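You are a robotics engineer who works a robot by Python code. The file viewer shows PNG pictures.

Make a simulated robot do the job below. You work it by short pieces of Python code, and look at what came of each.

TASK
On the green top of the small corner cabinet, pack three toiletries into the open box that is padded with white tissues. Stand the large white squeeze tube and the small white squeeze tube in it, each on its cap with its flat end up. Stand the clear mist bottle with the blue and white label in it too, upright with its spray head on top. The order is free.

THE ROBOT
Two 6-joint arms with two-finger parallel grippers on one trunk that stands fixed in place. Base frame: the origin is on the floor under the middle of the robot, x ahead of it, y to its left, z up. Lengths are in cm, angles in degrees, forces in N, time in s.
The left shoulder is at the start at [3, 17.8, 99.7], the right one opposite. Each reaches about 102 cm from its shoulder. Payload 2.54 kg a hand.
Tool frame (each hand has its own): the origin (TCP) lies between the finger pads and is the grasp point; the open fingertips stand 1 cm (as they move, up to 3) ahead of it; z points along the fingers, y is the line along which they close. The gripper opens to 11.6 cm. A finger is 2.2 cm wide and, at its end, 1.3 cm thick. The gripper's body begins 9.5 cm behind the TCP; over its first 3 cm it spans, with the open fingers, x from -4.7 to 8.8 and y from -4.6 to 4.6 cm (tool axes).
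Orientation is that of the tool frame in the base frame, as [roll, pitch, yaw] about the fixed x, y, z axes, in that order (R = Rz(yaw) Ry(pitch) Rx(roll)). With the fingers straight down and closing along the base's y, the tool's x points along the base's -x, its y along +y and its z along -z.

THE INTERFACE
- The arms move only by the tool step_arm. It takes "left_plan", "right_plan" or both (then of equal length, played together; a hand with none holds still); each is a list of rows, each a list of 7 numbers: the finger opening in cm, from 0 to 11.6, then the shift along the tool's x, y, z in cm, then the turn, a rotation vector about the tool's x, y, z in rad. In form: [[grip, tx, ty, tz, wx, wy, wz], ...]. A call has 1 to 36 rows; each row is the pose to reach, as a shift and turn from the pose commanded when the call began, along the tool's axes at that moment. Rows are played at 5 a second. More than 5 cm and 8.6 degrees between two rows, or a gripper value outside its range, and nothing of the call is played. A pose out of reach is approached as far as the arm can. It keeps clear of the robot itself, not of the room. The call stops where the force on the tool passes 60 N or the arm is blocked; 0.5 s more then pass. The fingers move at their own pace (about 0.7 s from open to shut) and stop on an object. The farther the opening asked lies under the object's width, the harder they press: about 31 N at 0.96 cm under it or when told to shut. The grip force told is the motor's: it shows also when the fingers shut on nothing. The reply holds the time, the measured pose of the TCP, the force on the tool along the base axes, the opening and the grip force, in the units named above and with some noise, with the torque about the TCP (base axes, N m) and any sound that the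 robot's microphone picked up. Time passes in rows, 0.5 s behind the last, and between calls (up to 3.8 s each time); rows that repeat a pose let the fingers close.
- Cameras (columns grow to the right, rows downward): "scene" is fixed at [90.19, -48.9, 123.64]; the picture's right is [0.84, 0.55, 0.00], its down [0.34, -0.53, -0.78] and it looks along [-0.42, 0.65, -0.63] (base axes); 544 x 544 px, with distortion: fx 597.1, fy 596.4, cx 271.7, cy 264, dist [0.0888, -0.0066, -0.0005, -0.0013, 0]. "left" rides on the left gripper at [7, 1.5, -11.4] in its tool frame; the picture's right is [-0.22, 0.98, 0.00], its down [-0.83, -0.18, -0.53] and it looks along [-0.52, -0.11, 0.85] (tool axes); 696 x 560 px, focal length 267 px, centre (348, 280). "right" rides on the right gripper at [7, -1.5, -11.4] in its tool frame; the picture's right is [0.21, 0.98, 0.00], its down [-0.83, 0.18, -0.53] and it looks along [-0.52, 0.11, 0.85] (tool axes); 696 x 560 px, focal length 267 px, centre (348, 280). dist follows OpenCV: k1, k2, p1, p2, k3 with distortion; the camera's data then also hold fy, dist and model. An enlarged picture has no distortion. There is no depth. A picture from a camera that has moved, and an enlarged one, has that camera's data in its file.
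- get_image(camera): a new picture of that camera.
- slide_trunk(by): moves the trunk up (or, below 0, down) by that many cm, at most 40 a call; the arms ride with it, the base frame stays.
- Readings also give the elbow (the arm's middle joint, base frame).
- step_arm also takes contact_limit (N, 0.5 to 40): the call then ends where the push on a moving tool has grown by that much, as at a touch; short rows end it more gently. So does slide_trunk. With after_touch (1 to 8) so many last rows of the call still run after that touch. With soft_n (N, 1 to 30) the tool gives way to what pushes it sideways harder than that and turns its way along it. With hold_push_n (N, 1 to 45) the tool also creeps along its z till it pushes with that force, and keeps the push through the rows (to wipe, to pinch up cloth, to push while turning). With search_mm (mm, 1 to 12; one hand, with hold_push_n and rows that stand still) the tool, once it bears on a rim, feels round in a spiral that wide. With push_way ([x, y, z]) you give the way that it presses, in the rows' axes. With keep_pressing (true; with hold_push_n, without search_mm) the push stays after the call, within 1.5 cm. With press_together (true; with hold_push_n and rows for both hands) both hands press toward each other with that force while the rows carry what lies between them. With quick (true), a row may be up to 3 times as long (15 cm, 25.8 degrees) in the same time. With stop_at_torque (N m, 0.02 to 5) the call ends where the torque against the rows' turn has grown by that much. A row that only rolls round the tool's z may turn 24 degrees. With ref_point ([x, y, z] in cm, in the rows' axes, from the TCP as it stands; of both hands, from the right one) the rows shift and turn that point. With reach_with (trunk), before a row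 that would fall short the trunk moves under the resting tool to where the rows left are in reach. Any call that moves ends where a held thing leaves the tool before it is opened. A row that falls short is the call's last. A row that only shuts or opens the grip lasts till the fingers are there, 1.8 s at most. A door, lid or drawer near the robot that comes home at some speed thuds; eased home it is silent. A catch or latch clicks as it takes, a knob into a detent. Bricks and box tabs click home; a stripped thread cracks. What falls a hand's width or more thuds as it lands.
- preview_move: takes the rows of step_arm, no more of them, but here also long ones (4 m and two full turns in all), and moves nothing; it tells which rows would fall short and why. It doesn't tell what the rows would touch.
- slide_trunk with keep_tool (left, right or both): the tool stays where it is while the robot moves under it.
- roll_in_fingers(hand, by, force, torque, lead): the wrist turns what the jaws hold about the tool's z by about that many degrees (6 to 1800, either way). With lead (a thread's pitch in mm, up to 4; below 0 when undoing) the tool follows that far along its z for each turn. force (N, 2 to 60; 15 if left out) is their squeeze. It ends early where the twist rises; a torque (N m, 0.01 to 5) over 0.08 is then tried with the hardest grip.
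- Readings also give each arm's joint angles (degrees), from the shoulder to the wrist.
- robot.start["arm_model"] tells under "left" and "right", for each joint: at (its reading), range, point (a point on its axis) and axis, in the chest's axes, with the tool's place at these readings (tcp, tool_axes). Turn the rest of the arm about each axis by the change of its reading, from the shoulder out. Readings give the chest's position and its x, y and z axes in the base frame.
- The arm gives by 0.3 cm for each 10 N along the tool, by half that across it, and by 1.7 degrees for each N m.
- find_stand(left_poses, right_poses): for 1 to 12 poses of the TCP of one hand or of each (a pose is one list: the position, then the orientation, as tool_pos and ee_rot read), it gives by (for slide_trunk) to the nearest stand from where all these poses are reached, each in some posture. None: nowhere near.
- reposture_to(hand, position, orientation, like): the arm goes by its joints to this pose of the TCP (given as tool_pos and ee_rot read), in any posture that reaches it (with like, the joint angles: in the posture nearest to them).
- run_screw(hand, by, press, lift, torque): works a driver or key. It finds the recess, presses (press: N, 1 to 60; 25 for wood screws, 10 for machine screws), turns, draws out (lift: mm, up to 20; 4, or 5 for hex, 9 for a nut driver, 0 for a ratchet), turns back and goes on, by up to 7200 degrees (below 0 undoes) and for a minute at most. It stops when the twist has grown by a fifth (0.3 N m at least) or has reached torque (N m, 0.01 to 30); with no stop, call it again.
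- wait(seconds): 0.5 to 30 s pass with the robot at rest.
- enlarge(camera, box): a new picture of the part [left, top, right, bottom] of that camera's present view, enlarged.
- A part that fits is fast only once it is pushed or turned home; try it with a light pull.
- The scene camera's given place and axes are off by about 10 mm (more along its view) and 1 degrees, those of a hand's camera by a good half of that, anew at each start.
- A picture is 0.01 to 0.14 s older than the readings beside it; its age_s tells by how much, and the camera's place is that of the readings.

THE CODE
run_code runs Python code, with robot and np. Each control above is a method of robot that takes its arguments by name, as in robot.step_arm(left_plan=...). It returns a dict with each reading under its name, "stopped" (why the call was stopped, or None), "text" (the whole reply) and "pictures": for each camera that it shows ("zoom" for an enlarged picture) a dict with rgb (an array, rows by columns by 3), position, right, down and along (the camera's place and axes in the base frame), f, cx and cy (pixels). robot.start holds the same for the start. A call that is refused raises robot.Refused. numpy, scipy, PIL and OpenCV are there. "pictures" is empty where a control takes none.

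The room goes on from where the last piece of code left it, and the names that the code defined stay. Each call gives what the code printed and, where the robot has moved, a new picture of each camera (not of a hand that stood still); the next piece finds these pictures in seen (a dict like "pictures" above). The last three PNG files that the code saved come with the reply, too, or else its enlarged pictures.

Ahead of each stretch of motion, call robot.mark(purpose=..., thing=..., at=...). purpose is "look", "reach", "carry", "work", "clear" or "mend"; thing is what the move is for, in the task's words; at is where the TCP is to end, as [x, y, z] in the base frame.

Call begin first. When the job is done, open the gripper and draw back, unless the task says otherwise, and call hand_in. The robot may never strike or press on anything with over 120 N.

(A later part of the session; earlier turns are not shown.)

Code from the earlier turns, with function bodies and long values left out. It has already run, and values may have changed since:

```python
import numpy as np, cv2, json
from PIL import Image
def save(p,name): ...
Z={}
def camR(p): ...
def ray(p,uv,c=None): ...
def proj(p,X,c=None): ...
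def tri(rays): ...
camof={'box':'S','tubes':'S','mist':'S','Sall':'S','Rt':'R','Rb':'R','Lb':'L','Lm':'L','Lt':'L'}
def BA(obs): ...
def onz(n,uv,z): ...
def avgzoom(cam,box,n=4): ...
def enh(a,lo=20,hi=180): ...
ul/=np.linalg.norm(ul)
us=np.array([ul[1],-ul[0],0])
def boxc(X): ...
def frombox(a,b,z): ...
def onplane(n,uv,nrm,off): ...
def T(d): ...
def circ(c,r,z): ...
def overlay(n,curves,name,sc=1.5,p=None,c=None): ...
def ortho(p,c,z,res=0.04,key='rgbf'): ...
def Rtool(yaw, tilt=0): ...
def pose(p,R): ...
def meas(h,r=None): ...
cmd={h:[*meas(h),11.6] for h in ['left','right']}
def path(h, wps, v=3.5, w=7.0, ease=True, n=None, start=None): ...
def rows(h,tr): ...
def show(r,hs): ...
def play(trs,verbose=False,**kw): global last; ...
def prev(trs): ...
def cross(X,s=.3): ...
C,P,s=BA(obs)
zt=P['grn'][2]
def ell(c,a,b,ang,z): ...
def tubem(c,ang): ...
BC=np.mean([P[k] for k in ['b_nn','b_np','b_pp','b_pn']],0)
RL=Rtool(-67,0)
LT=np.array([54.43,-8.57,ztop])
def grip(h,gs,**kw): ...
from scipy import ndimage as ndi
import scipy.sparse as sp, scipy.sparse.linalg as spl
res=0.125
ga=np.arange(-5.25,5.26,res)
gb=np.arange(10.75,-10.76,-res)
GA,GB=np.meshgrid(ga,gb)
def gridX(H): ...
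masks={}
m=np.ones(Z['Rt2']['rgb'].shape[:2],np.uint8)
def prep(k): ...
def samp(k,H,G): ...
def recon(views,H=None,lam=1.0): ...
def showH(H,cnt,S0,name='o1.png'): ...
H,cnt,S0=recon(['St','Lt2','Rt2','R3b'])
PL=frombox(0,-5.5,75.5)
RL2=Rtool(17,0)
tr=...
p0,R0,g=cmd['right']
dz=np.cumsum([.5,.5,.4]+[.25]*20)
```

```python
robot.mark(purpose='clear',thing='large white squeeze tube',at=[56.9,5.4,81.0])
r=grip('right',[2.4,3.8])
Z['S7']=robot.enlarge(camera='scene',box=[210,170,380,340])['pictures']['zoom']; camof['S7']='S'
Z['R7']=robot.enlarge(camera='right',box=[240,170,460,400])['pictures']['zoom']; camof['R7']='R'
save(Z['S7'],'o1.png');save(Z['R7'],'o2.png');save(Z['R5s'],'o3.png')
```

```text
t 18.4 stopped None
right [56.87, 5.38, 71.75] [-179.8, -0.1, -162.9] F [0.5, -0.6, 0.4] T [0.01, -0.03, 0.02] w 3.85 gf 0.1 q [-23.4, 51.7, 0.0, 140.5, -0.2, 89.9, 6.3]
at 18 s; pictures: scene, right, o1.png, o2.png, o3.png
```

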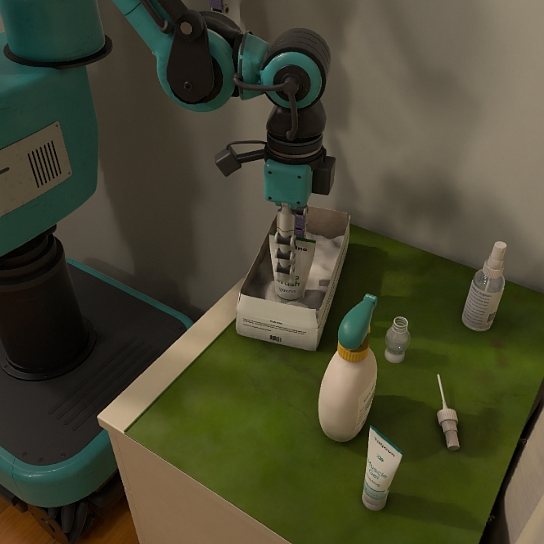

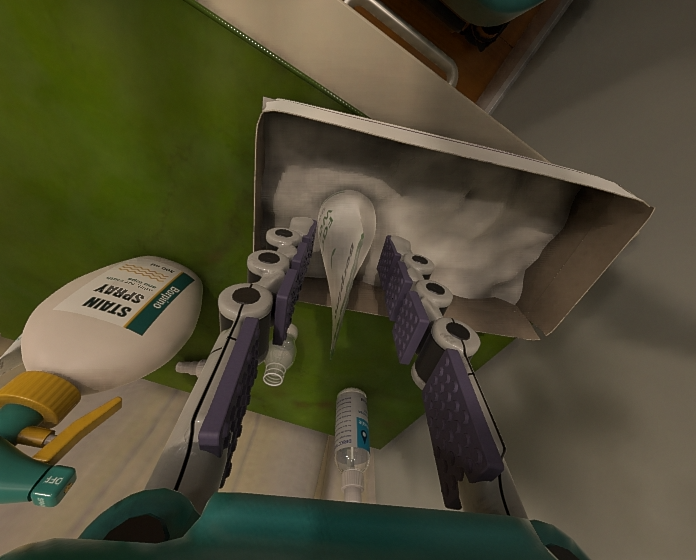

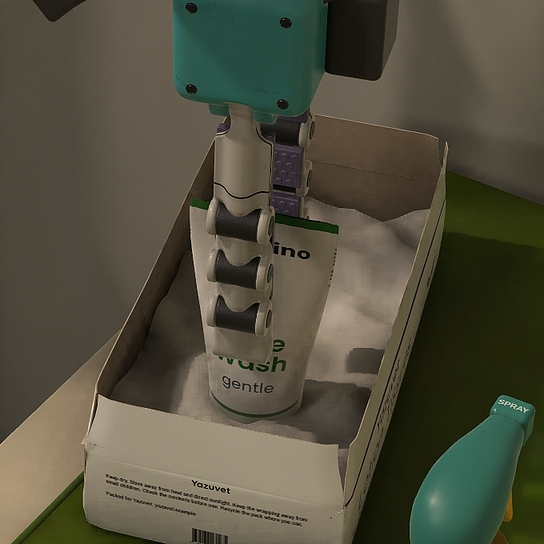

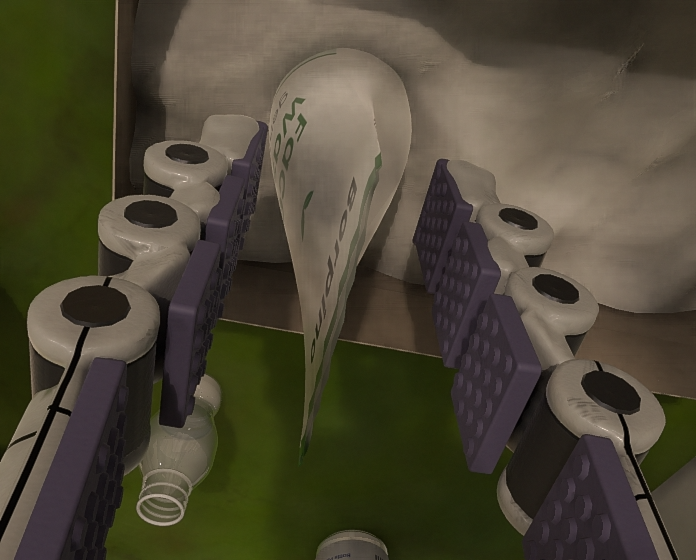

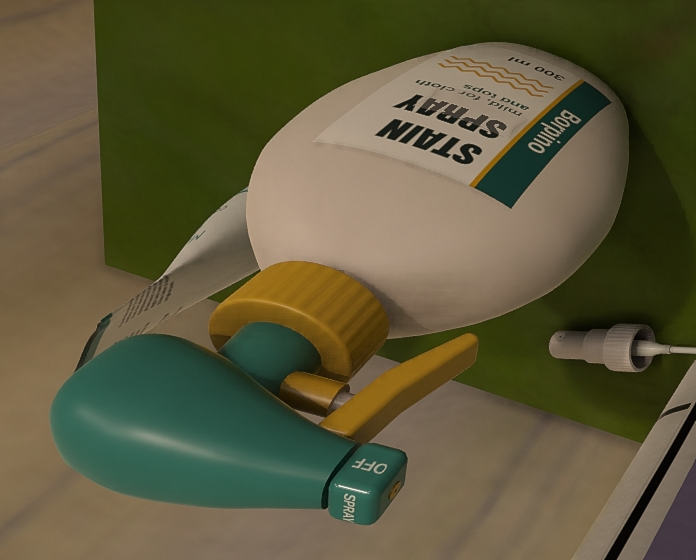

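```python
def boxpts(lo,hi):
    return np.array([[x,y,z] for x in (lo[0],hi[0]) for y in (lo[1],hi[1]) for z in (lo[2],hi[2])])
def boxcur(lo,hi): 
    b=boxpts(lo,hi); return b[[0,1,3,2,0,4,5,7,6,4,5,1,3,7,6,2]]
def handboxes(g,sgn=-1): return [([-1.3,-g/2-2.2,-9.5],[1.3,-g/2,2.4]),([-1.3,g/2,-9.5],[1.3,g/2+2.2,2.4]),([-3,-4.6,-15.5],[3,4.6,-9.5]),([-4.9,-2,-15.5],[-3,2,-11]),([5.6,sgn*1.5-1.8,-15],[9.8,sgn*1.5+1.8,-10.5])]
pr,Rr=meas('right')
Z['S8']=robot.enlarge(camera='scene',box=[190,20,430,260])['pictures']['zoom']; camof['S8']='S'
overlay('S8',[pr+boxcur(*b)@Rr.T for b in handboxes(3.85)],'o1.png')
hb=T({'tubes':(337,108),'Rt':(360,498),'Lt':(390,492),'R5s':(135,415),'R2f':(527,268)}); nz=T({'tubes':(380,24),'Rt':(461,514),'Lt':(467,487),'R5s':(368,484),'R2f':(610,207)}); print(hb,nz)
SPH=[(hb[0],1.6),((hb[0]+nz[0])/2,1.4),(nz[0],1.0)]+[(np.array([72.1,y,z]),r) for y,z,r in [(-6.3,73,2.0),(-6.3,70,3.0),(-7.6,67,2.9),(-5,67,2.9),(-7.6,64,2.9),(-5,64,2.9)]]
def sph(n,c,r):
    o=ray(Z[n],(0,0),C[camof[n]])[0]; d=c-o; d/=np.linalg.norm(d); u=np.cross(d,[0,0,1]); u/=np.linalg.norm(u); v=np.cross(d,u); t=np.linspace(0,6.29,40)
    return c+r*(np.outer(np.cos(t),u)+np.outer(np.sin(t),v))
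overlay('R5s',[sph('R5s',*s_) for s_ in SPH]+[cross(P['ST_A'])],'o2.png')
MB=P['mist_top']
overlay('R5m',[circ(MB,2.05,zt+.3),circ(MB,2.05,68),circ(MB,1.25,69.8),circ(MB,1.25,71.1),circ(MB,.7,MB[2])],'o3.png')
ST=(P['ST_A']+P['ST_B'])/2; print(ST,np.degrees(np.arctan2(*(P['ST_B']-P['ST_A'])[1::-1])))
def clear(tr):
    out=[]
    for p,R,g in tr:
        m=99
        for c,r_ in SPH:
            q=R.T@(c-p)
            for lo,hi in handboxes(g): m=min(m,np.linalg.norm(q-np.clip(q,lo,hi))-r_)
        out.append(round(float(m),1))
    return out
for t in [5,8,10,12]:
    RS=Rtool(-15,t); tip=np.array([ST[0],ST[1],67.6]); G_=tip-2.1*RS[:,2]
    tr=path('right',[([56.9,5.4,78.5],RL2,3.8),([62,1,84.5],Rtool(9,t*.2),3.8),([73,-8.5,85.5],Rtool(-8,t*.8),3.6),(G_+[-.4,.2,11.5],RS,3.5),(G_+[0,0,7],RS,3.5),(G_,RS,3.5)])
    print(t,G_,clear(tr)); prev({'right':tr})
```

```text
(array([72.12572833, -7.14828114, 76.84634948]), [0.28, 0.24, 0.16, 0.38, 0.32]) (array([71.68430766, -2.53219858, 77.4298642 ]), [0.18, 0.02, 0.14, 0.11, 0.07])
[ 79.41849308 -13.11049991  71.4880524 ] -15.427189334750905
5 [ 79.24170252 -13.06312902  69.69200887] [11.4, 12.1, 12.1, 11.2, 9.3, 7.7, 6.2, 5.1, 4.6, 4.5, 4.5, 5.3, 5.5, 5.3, 4.6, 3.3, 2.8]
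every row is in reach
8 [ 79.13618821 -13.03485655  69.67956294] [11.4, 12.1, 12.1, 11.2, 9.3, 7.7, 6.2, 5.1, 4.6, 4.5, 4.5, 5.3, 5.5, 5.2, 4.5, 3.0, 2.6]
every row is in reach
10 [ 79.06625744 -13.01611866  69.66809628] [11.4, 12.1, 12.1, 11.2, 9.3, 7.7, 6.2, 5.1, 4.6, 4.4, 4.5, 5.3, 5.5, 5.0, 4.1, 2.7, 2.4]
every row is in reach
12 [ 78.99675581 -12.99749575  69.65410996] [11.4, 12.1, 12.1, 11.2, 9.3, 7.7, 6.2, 5.1, 4.6, 4.4, 4.5, 5.3, 5.4, 4.9, 3.7, 2.3, 2.0]
every row is in reach
at 18 s; pictures: scene, o1.png, o2.png, o3.png
```

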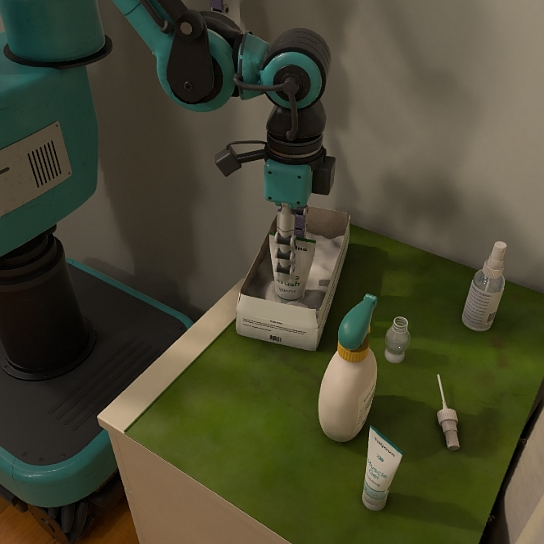

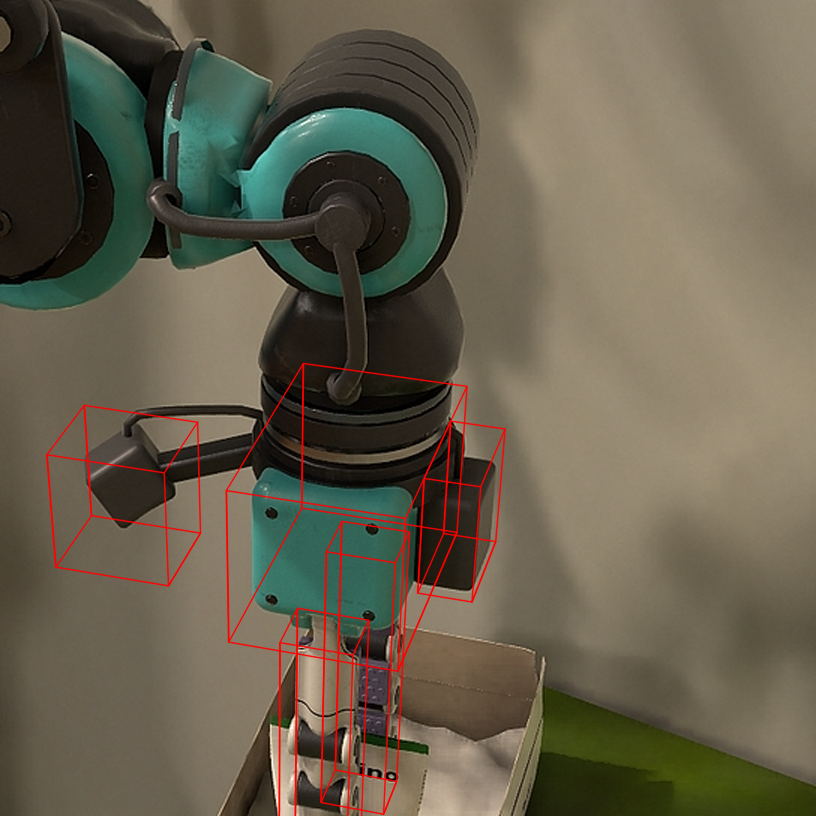

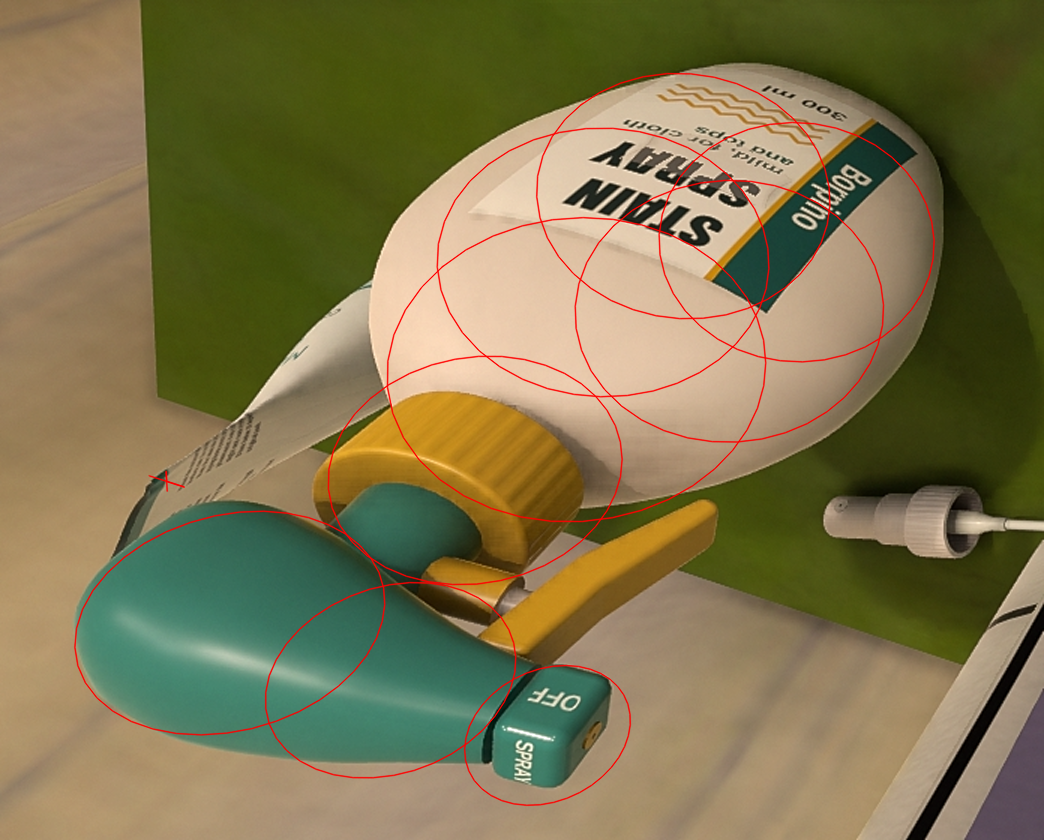

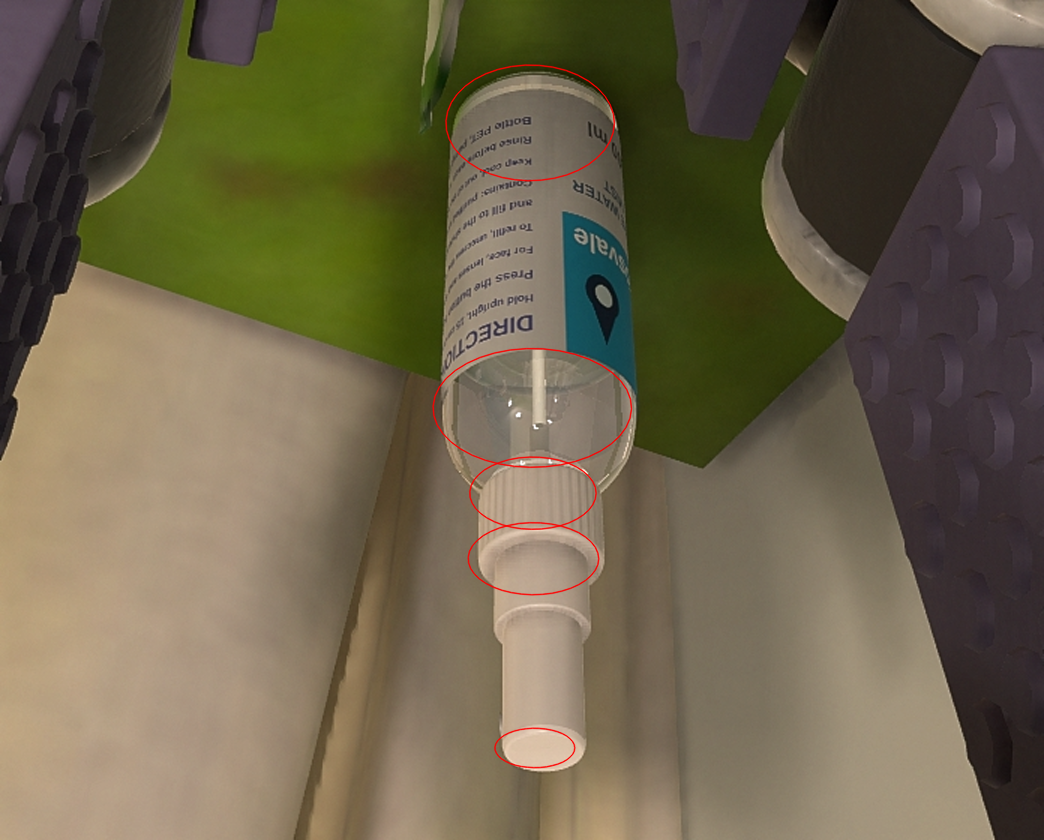

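```python
RS=Rtool(-15,8); tip=np.array([ST[0],ST[1],67.6]); GS=tip-2.1*RS[:,2]
r=play({'right':path('right',[([56.9,5.4,80.0],RL2,3.8)],n=4)})
robot.mark(purpose='reach',thing='small white squeeze tube',at=GS.tolist())
tr=path('right',[([63,0,84.5],Rtool(8,2),3.8),([73,-8.5,85.3],Rtool(-8,6),3.8),(GS+[-.4,.2,11.5],RS,3.8),(GS+[0,0,6.0],RS,3.8)])
print(len(tr),clear(tr))
r=play({'right':tr})
Z['S9']=robot.enlarge(camera='scene',box=[300,340,480,520])['pictures']['zoom']; camof['S9']='S'
Z['R9']=robot.enlarge(camera='right',box=[240,120,460,350])['pictures']['zoom']; camof['R9']='R'
stm=lambda c,ang:[circ(c,1.25,zt),circ(c,1.3,zt+1.6)]+[ell(c,a,b,ang,71.49-d) for d,a,b in [(0,2.03,.06),(4,1.75,.7)]]
overlay('S9',stm(ST,-15.4),'o1.png');overlay('R9',stm(ST,-15.4),'o2.png')
```

```text
t 19.8 stopped None
right [56.79, 5.38, 80.05] [-179.8, -0.1, -162.9] F [0.9, 0.2, -0.6] T [-0.03, 0.0, 0.01] w 3.85 gf 0.1 q [-23.4, 41.9, 0.0, 130.6, -0.1, 89.9, 6.3]
13 [11.6, 10.3, 8.5, 7.1, 5.7, 4.7, 4.4, 4.3, 4.5, 5.5, 5.5, 5.3, 5.2]
t 22.9 stopped None
right [79.03, -13.25, 75.76] [-179.9, 8.1, 164.9] F [0.2, 0.4, 0.4] T [0.01, -0.01, 0.0] w 3.85 gf 0.1 q [-4.4, 67.3, 0.0, 113.5, -2.8, 82.2, 19.7]
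at 23 s; pictures: scene, right, o1.png, o2.png
```

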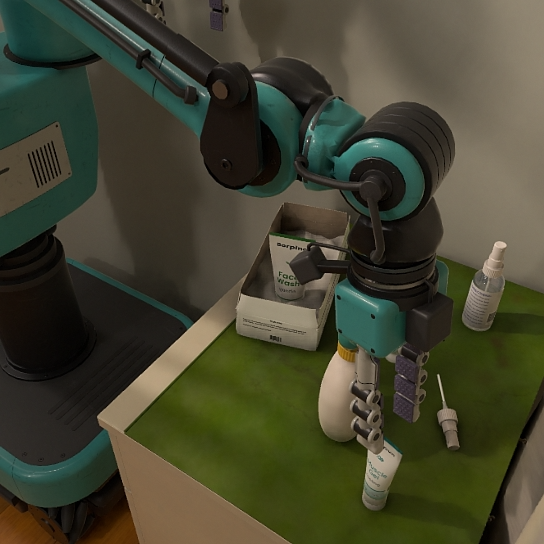

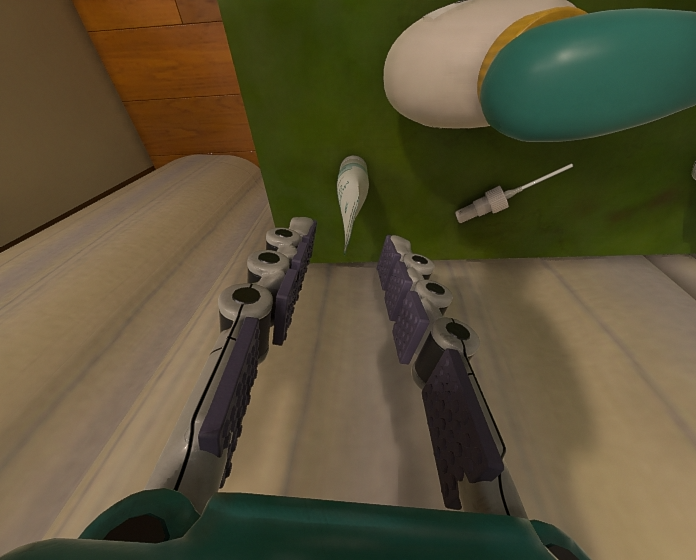

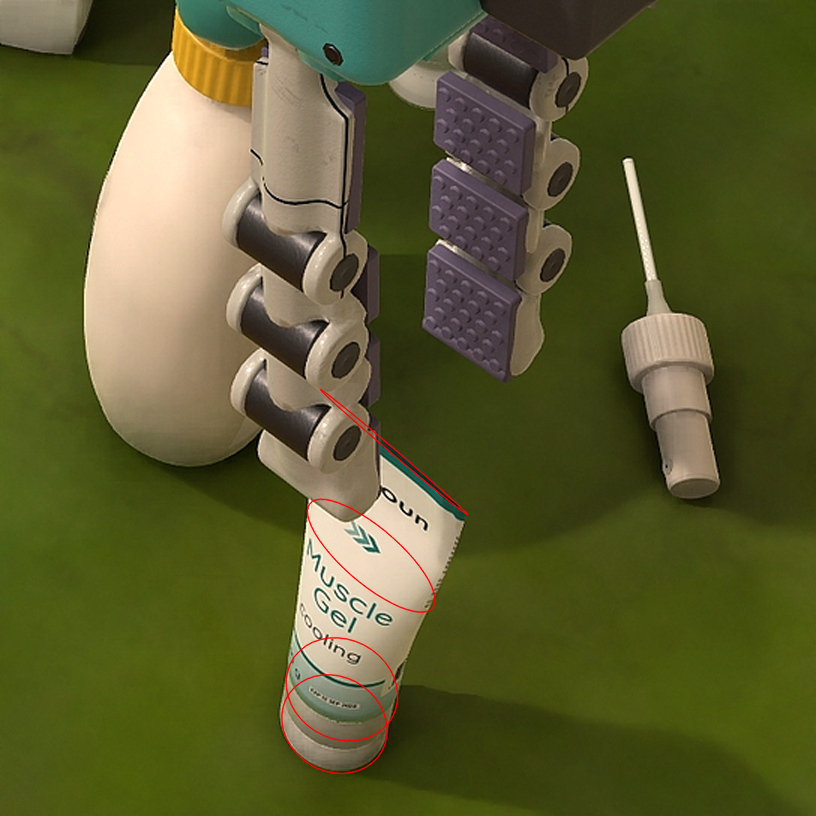

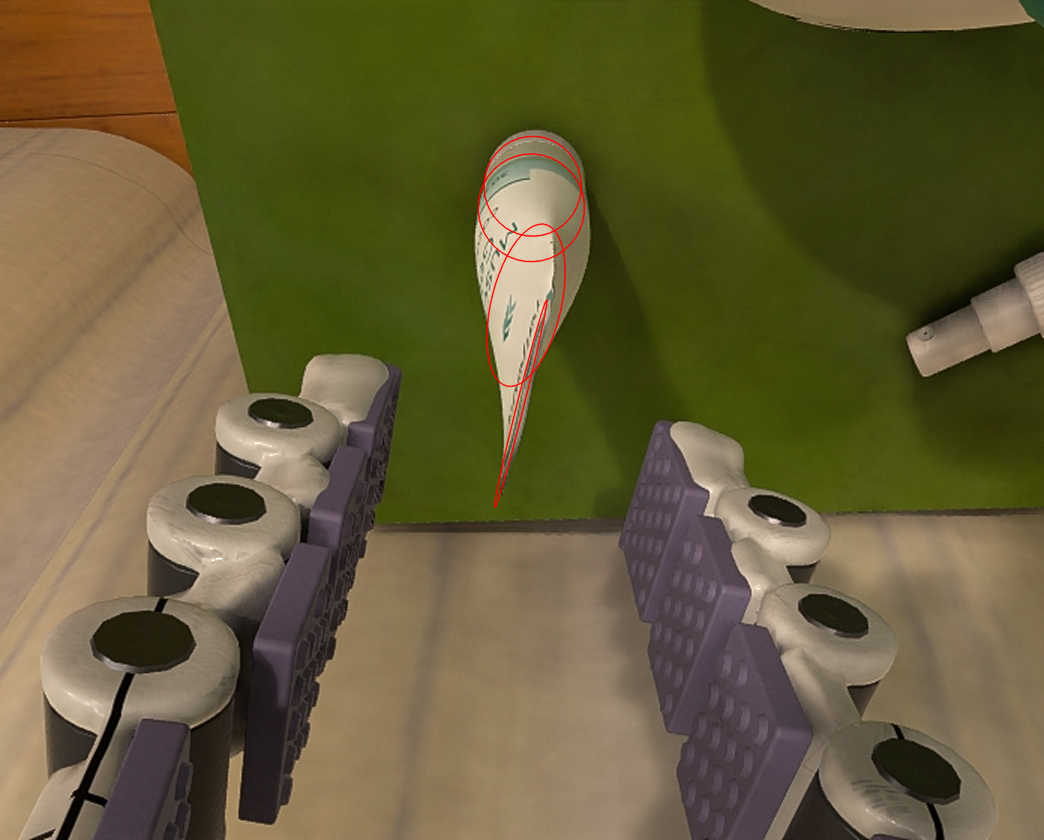

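```python
A=onz('R9',(551/1.5,293/1.5),71.49);B=onz('R9',(500/1.5,501/1.5),71.49); ST2=(A+B)/2
print(A,B,ST2,np.degrees(np.arctan2(*(B-A)[1::-1])))
# TCP as read at the time of that picture
pc=Z['R9']; pr,Rr=meas('right'); tcp_now=pc['position']-Rr@np.array([7,-1.5,-11.4]); off=tcp_now-cmd['right'][0]; print('off',off,pr-cmd['right'][0])
off=(off+pr-cmd['right'][0])/2
tip=np.array([ST2[0],ST2[1],67.4]); GS=tip-2.1*RS[:,2]; Gc=GS-off*[1,1,0]; print(GS,Gc)
tr=path('right',[(Gc+[0,0,3.5],RS,3.3),(Gc,RS,2.8)],v=2.0)
print(clear(tr))
r=play({'right':tr})
Z['R10']=robot.enlarge(camera='right',box=[240,150,460,380])['pictures']['zoom']; camof['R10']='R'
Z['S10']=robot.enlarge(camera='scene',box=[310,380,460,530])['pictures']['zoom']; camof['S10']='S'
```

```text
[ 77.35785673 -12.49316713  71.49      ] [ 81.25464073 -13.54110708  71.49      ] [ 79.30624873 -13.0171371   71.49      ] -15.052114724974674
off [-0.15856261 -0.16002294 -0.0820987 ] [-0.10618821 -0.21514345  0.08043706]
[ 79.02394386 -12.94149374  69.47956294] [ 79.15631927 -12.75391055  69.47956294]
[5.1, 4.8, 4.5, 3.2, 2.5, 2.3]
t 24.9 stopped None
right [79.14, -12.75, 69.29] [180.0, 8.2, 164.9] F [0.2, -0.6, 0.2] T [-0.04, 0.0, 0.01] w 2.7 gf 0.0 q [-4.7, 74.0, 0.0, 118.1, -2.8, 82.1, 19.9]
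at 25 s; pictures: scene, right, 085_zoom.png, 086_zoom.png
```

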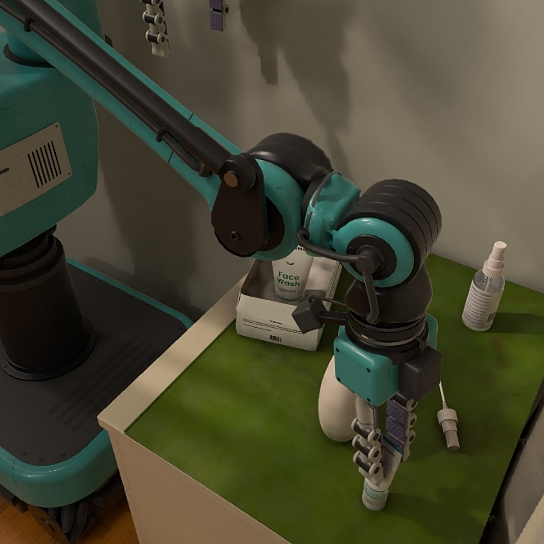

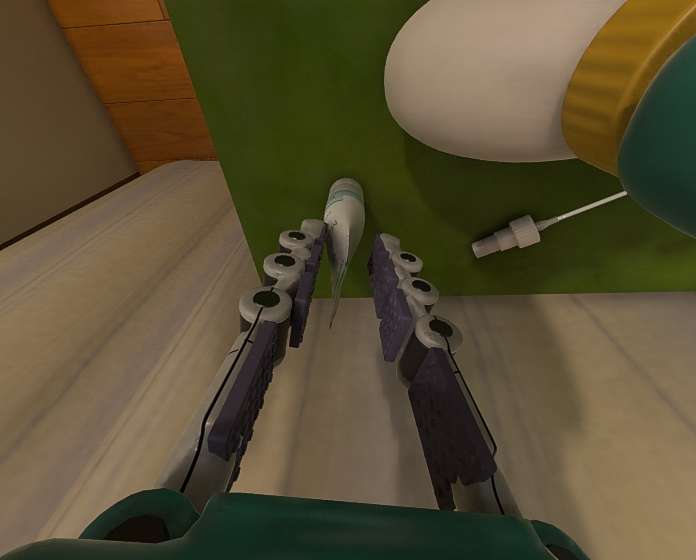

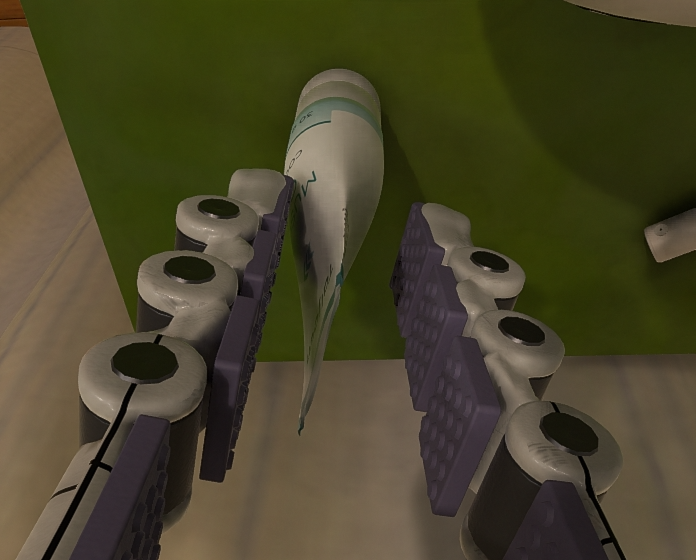

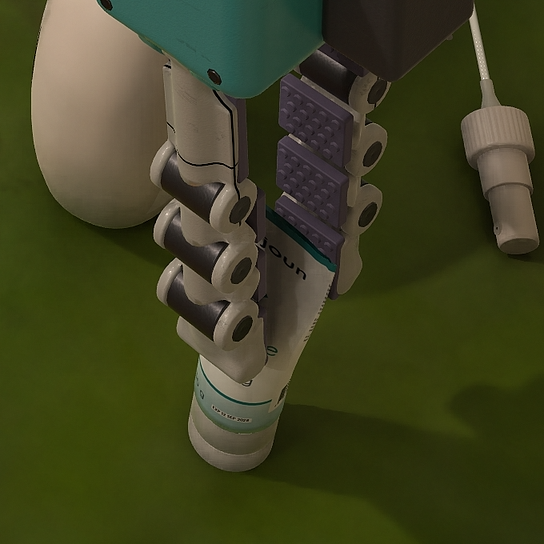

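```python
p0,R0,g=cmd['right']; p1=p0-0.2*R0[:,1]
r=play({'right':[(p1,R0,2.4),(p1,R0,1.8),(p1,R0,1.05)]})
Z['R11']=robot.enlarge(camera='right',box=[240,150,460,380])['pictures']['zoom']; camof['R11']='R'
Z['S11']=robot.enlarge(camera='scene',box=[310,380,460,530])['pictures']['zoom']; camof['S11']='S'
```

```text
t 26.0 stopped None
right [79.01, -13.03, 69.46] [180.0, 8.1, 164.9] F [0.7, -0.3, -0.2] T [0.05, -0.01, -0.02] w 1.53 gf 10.9 q [-4.5, 73.8, 0.0, 118.4, -2.7, 82.2, 19.7]
at 26 s; pictures: scene, right, 089_zoom.png, 090_zoom.png
```

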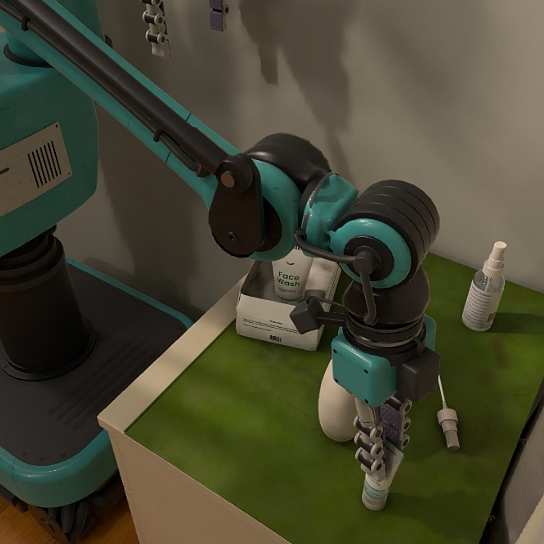

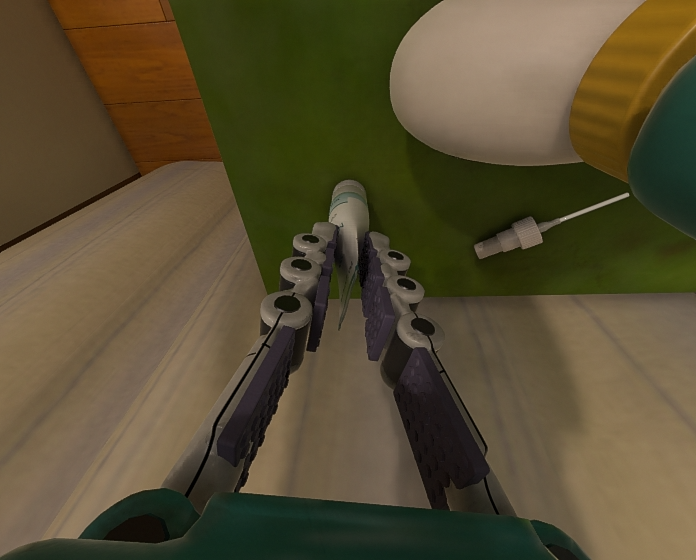

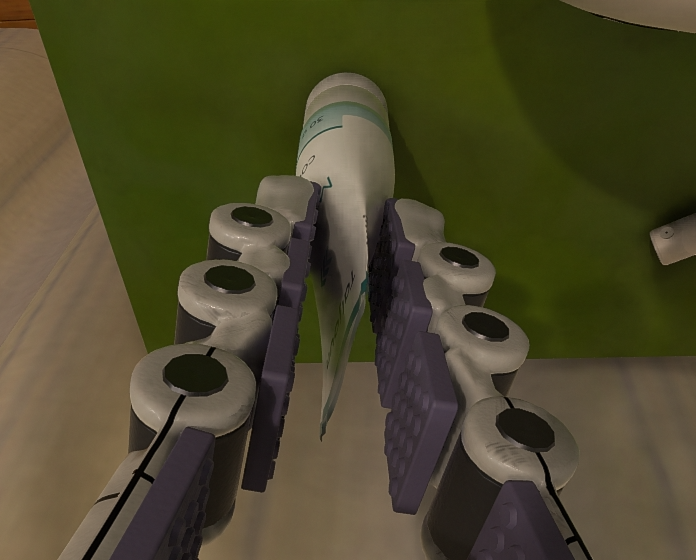

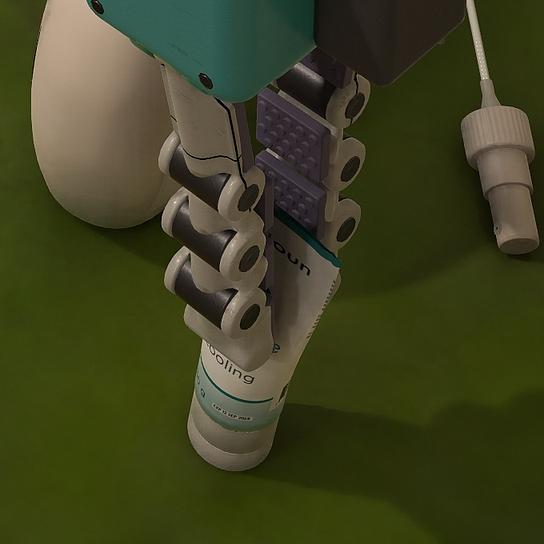

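```python
RS2=Rtool(17,8); g=cmd['right'][2]; p0=cmd['right'][0]
PS=frombox(0,0.6,69.85)-2.1*RS2[:,2]*[1,1,0]; print(PS)
tr=path('right',[(p0+[0,0,5.5],RS,g),([75.5,-14,82.5],Rtool(-12,8),g),([67,-11.5,86.5],Rtool(-4,8),g),([59,2,87.4],Rtool(9,8),g),([55.2,10.0,86.3],RS2,g),([PS[0],PS[1],82.5],RS2,g),([PS[0],PS[1],73.8],RS2,g)],v=3.2)
def tubeclear(tr,L=9.3,r0=1.4):
    obst=SPH+[(frombox(a,-5.5,z),rr) for a in (-2.6,-1.3,0,1.3,2.6) for z,rr in ((74.2,.5),(72,.6),(70,.9))]
    return [round(min(np.linalg.norm(p+[0,0,-d]-c)-rr-r0 for d in np.linspace(0,L-1,8) for c,rr in obst),1) for p,R,_ in tr]
print(len(tr),clear(tr),np.array(tubeclear(tr))); prev({'right':tr})
assert min(tubeclear(tr))>2 and min(clear(tr))>2
robot.mark(purpose='carry',thing='small white squeeze tube',at=PS.tolist())
r=play({'right':tr})
Z['R12']=robot.enlarge(camera='right',box=[240,150,460,380])['pictures']['zoom']; camof['R12']='R'
Z['S12']=robot.enlarge(camera='scene',box=[210,170,380,340])['pictures']['zoom']; camof['S12']='S'
```

```text
[54.75982257 11.1426103  69.85      ]
22 [2.8, 4.1, 5.1, 5.0, 4.4, 4.3, 4.8, 6.0, 6.9, 8.1, 9.2, 10.3, 11.3, 12.6, 14.6, 16.8, 17.9, 17.8, 17.6, 17.8, 17.4, 17.2] [4.5 4.5 4.5 4.6 4.9 4.3 3.3 3.2 4.  4.9 6.2 7.7 6.3 4.1 2.8 3.5 4.3 4.2
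 3.9 3.8 3.8 3.8]
every row is in reach
t 30.9 stopped None
right [54.86, 11.08, 73.7] [180.0, 8.0, -163.3] F [0.3, 0.7, 0.5] T [-0.02, 0.02, -0.01] w 1.53 gf 11.1 q [-29.9, 46.6, 0.0, 142.1, -1.9, 82.0, 13.4]
at 31 s; pictures: scene, right, 094_zoom.png, 095_zoom.png
```

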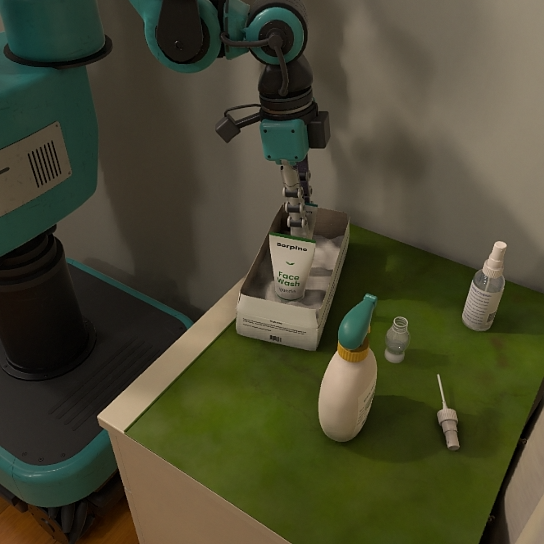

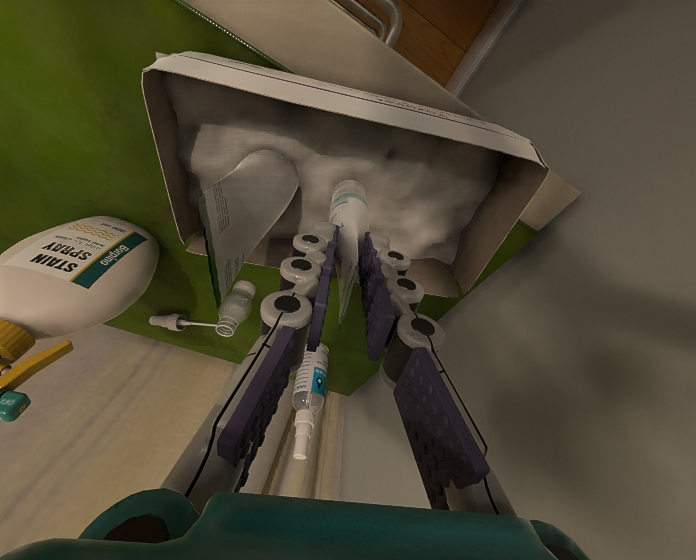

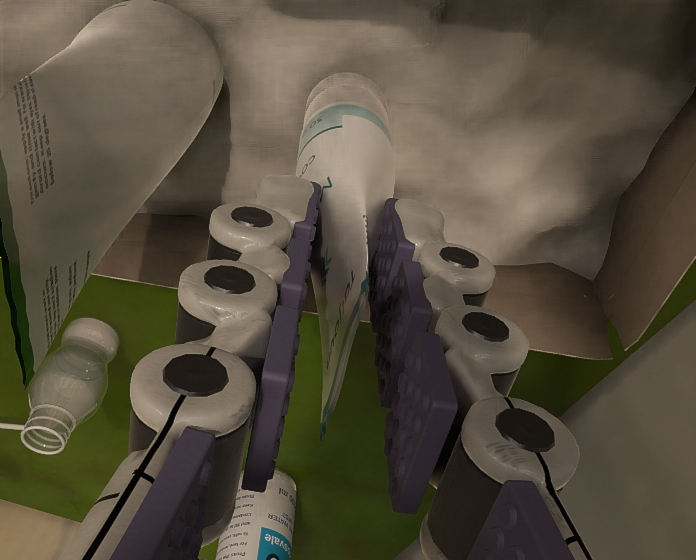

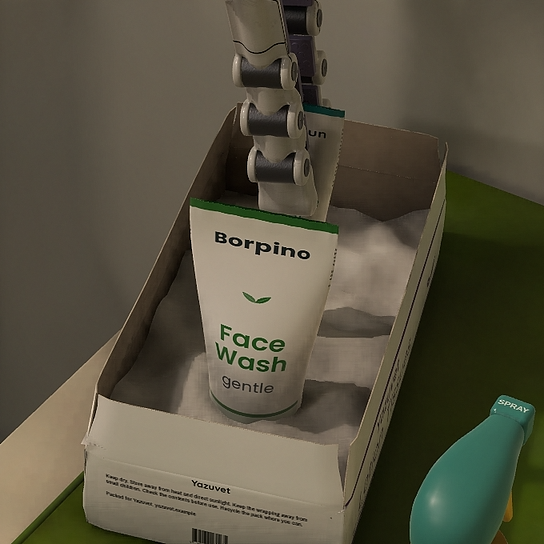

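```python
p0,R0,g=cmd['right']
dz=np.cumsum([.5]*5+[.4,.3,.2]+[.12]*8)
print(p0[2]-dz[-1])
r=play({'right':[(p0-[0,0,d],R0,g) for d in dz]},contact_limit=2.0)
Z['R13']=robot.enlarge(camera='right',box=[240,150,460,380])['pictures']['zoom']; camof['R13']='R'
Z['S13']=robot.enlarge(camera='scene',box=[210,170,380,340])['pictures']['zoom']; camof['S13']='S'
```

```text
69.44000000000001
t 34.2 stopped stopped in row 14 (right hand): the force on the tool changed by as much as was asked; the commanded pose now lies on the row's line, as far along as the tool got
right [54.78, 11.13, 69.85] [180.0, 8.0, -163.3] F [0.5, 1.0, 0.0] T [-0.02, -0.04, 0.03] w 1.53 gf 11.2 q [-30.0, 51.7, 0.0, 146.6, -1.9, 82.0, 13.5]
at 34 s; pictures: scene, right, 098_zoom.png, 099_zoom.png
```

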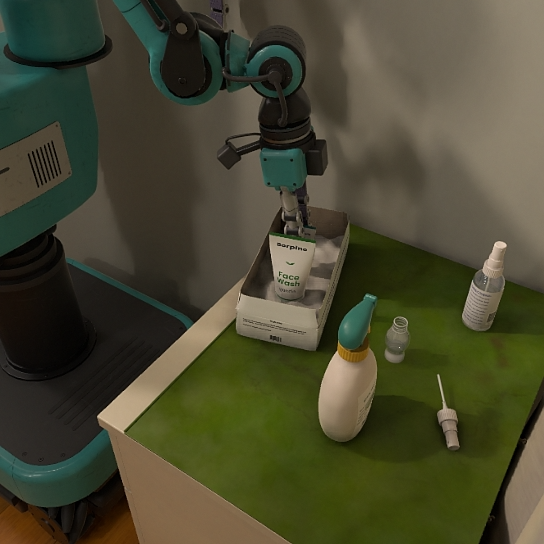

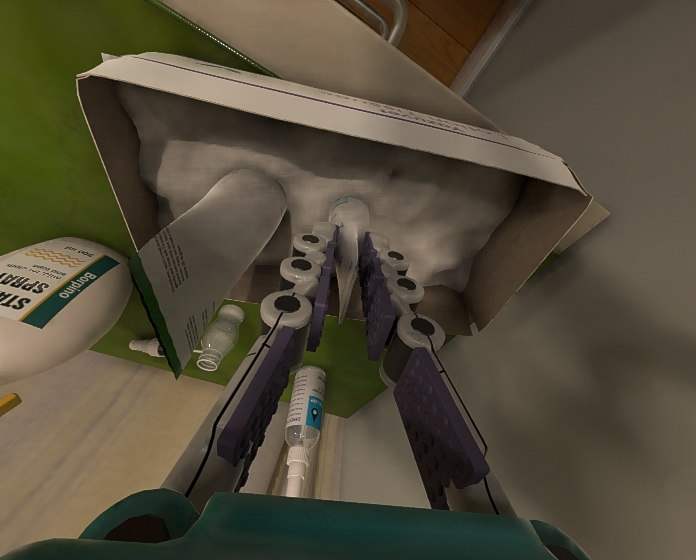

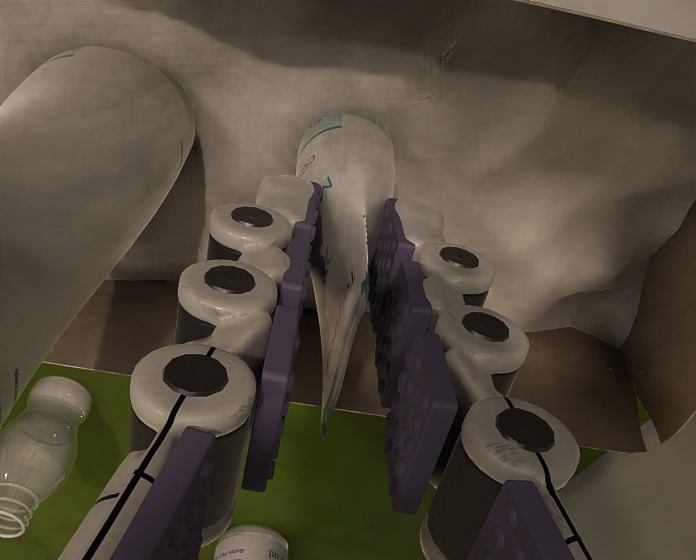

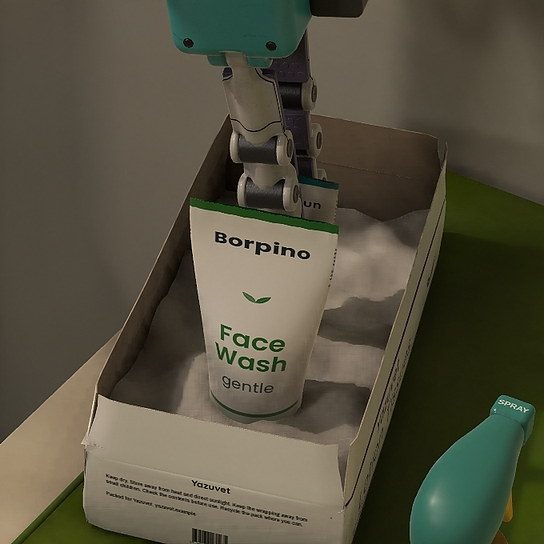

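```python
robot.mark(purpose='clear',thing='small white squeeze tube',at=[48,-14,87])
r=grip('right',[1.9,3.0])
Z['R14']=robot.enlarge(camera='right',box=[240,150,460,380])['pictures']['zoom']; camof['R14']='R'
```

```text
t 35.3 stopped None
right [54.79, 11.22, 69.84] [-179.9, 7.9, -163.3] F [0.1, -0.2, -0.3] T [-0.01, 0.03, -0.01] w 3.05 gf 0.0 q [-30.1, 51.8, 0.0, 146.4, -1.9, 82.2, 13.5]
at 35 s; pictures: scene, right, 102_zoom.png
```

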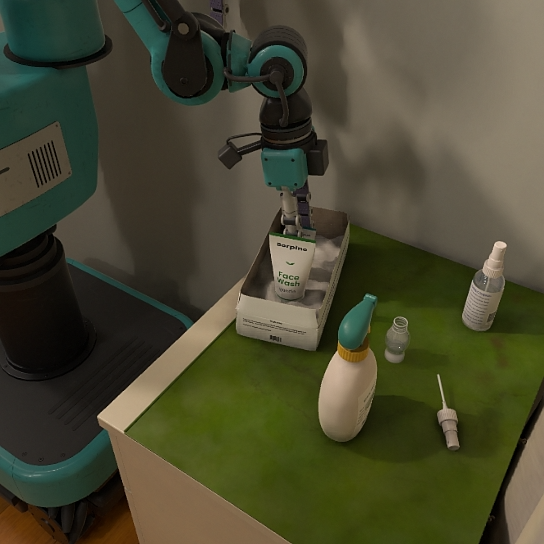

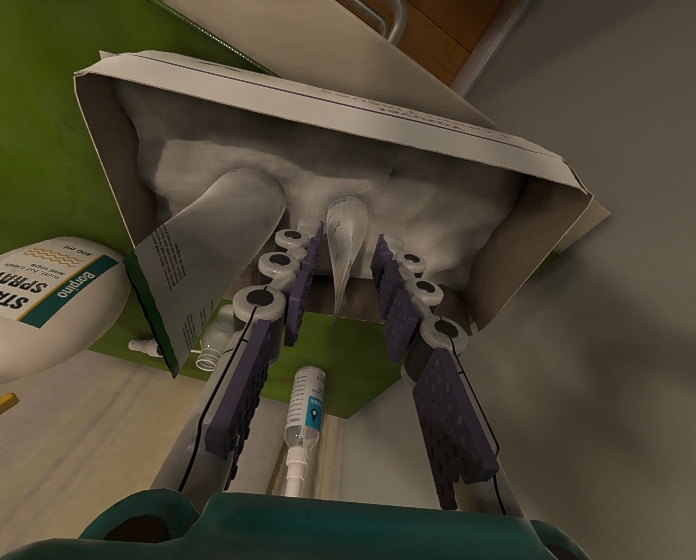

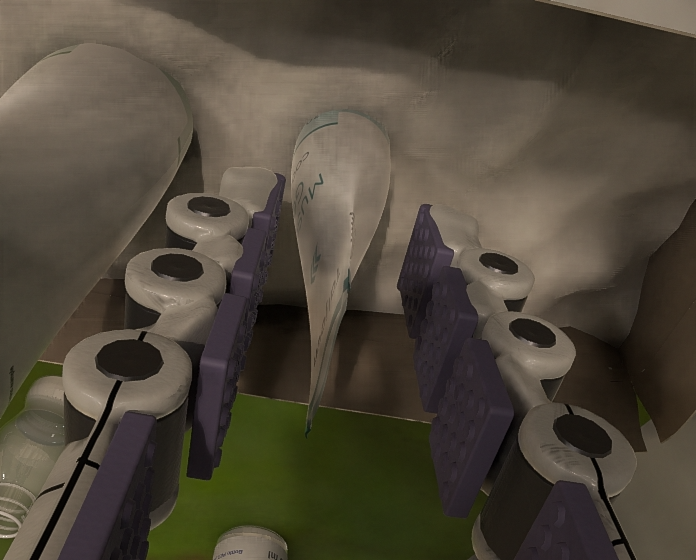

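```python
# fingertip place in the tool frame, from the hand camera
pr,Rr=meas('right')
for uv,y in [((283,173),-1.52),((421,205),1.52)]:
    o,d=ray(Z['R14'],uv,C['R']); o=Rr.T@(o-pr); d=Rr.T@d; print('tip',(o+d*(1.1-o[0])/d[0]).round(2))
p0,R0,g=cmd['right']
tr=path('right',[(p0+[0,0,7.5],R0,g),([52.5,8,83],Rtool(17,6),4.5),([44,-13,86],Rtool(17,2),9.0)])
prev({'right':tr})
robot.mark(purpose='clear',thing='small white squeeze tube',at=[44,-13,86])
r=play({'right':tr})
Z['S15']=robot.enlarge(camera='scene',box=[420,225,540,345])['pictures']['zoom']; camof['S15']='S'
dif=np.abs(cv2.blur(Z['S15']['rgb'].astype(float),(5,5))-cv2.blur(Z['mist']['rgb'].astype(float),(5,5))).mean(2); print('bottle picture change',dif.mean(),(dif>30).mean())
assert (dif>30).mean()<0.01
MB=np.array([79.75,18.8,74.42]); RM=Rtool(0,8); GM=np.array([MB[0],MB[1],70.5])-1.7*RM[:,2]; print(GM)
tr=path('left',[([58,19.0,87.5],Rtool(0,4),7.5),([76,18.8,82.5],RM,4.6),(GM+[0,0,6.3],RM,4.5)],v=4.0)
prev({'left':tr})
robot.mark(purpose='reach',thing='clear mist bottle',at=GM.tolist())
r=play({'left':tr})
Z['L16']=robot.enlarge(camera='left',box=[240,120,460,350])['pictures']['zoom']; camof['L16']='L'
Z['S16']=robot.enlarge(camera='scene',box=[384,180,544,340])['pictures']['zoom']; camof['S16']='S'
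mm=lambda MB:[circ(MB,2.0,zt+.3),circ(MB,2.05,68),circ(MB,1.25,69.8),circ(MB,1.25,71.1),circ(MB,.7,MB[2])]
overlay('L16',mm(MB),'o1.png');overlay('S16',mm(MB),'o2.png')
```

```text
tip [ 1.1  -1.38  2.58]
tip [1.1  1.78 2.35]
every row is in reach
t 38.6 stopped None
right [43.78, -12.89, 85.92] [179.9, 2.4, -163.2] F [-0.2, -0.5, 0.0] T [-0.02, 0.02, 0.0] w 8.89 gf 0.1 q [-6.6, 12.0, 0.0, 136.4, 0.5, 87.5, -10.3]
bottle picture change 1.6161690816032297 0.0
[79.51340573 18.8        72.18345572]
every row is in reach
t 43.2 stopped None
left [79.48, 18.86, 78.55] [-179.9, 8.0, -180.0] F [-0.6, -0.6, 0.8] T [-0.01, -0.02, 0.02] w 4.57 gf 0.1 q [0.8, 65.4, 0.0, 109.9, 0.1, 81.8, -0.8]
at 43 s; pictures: scene, right, left, o1.png, o2.png
```

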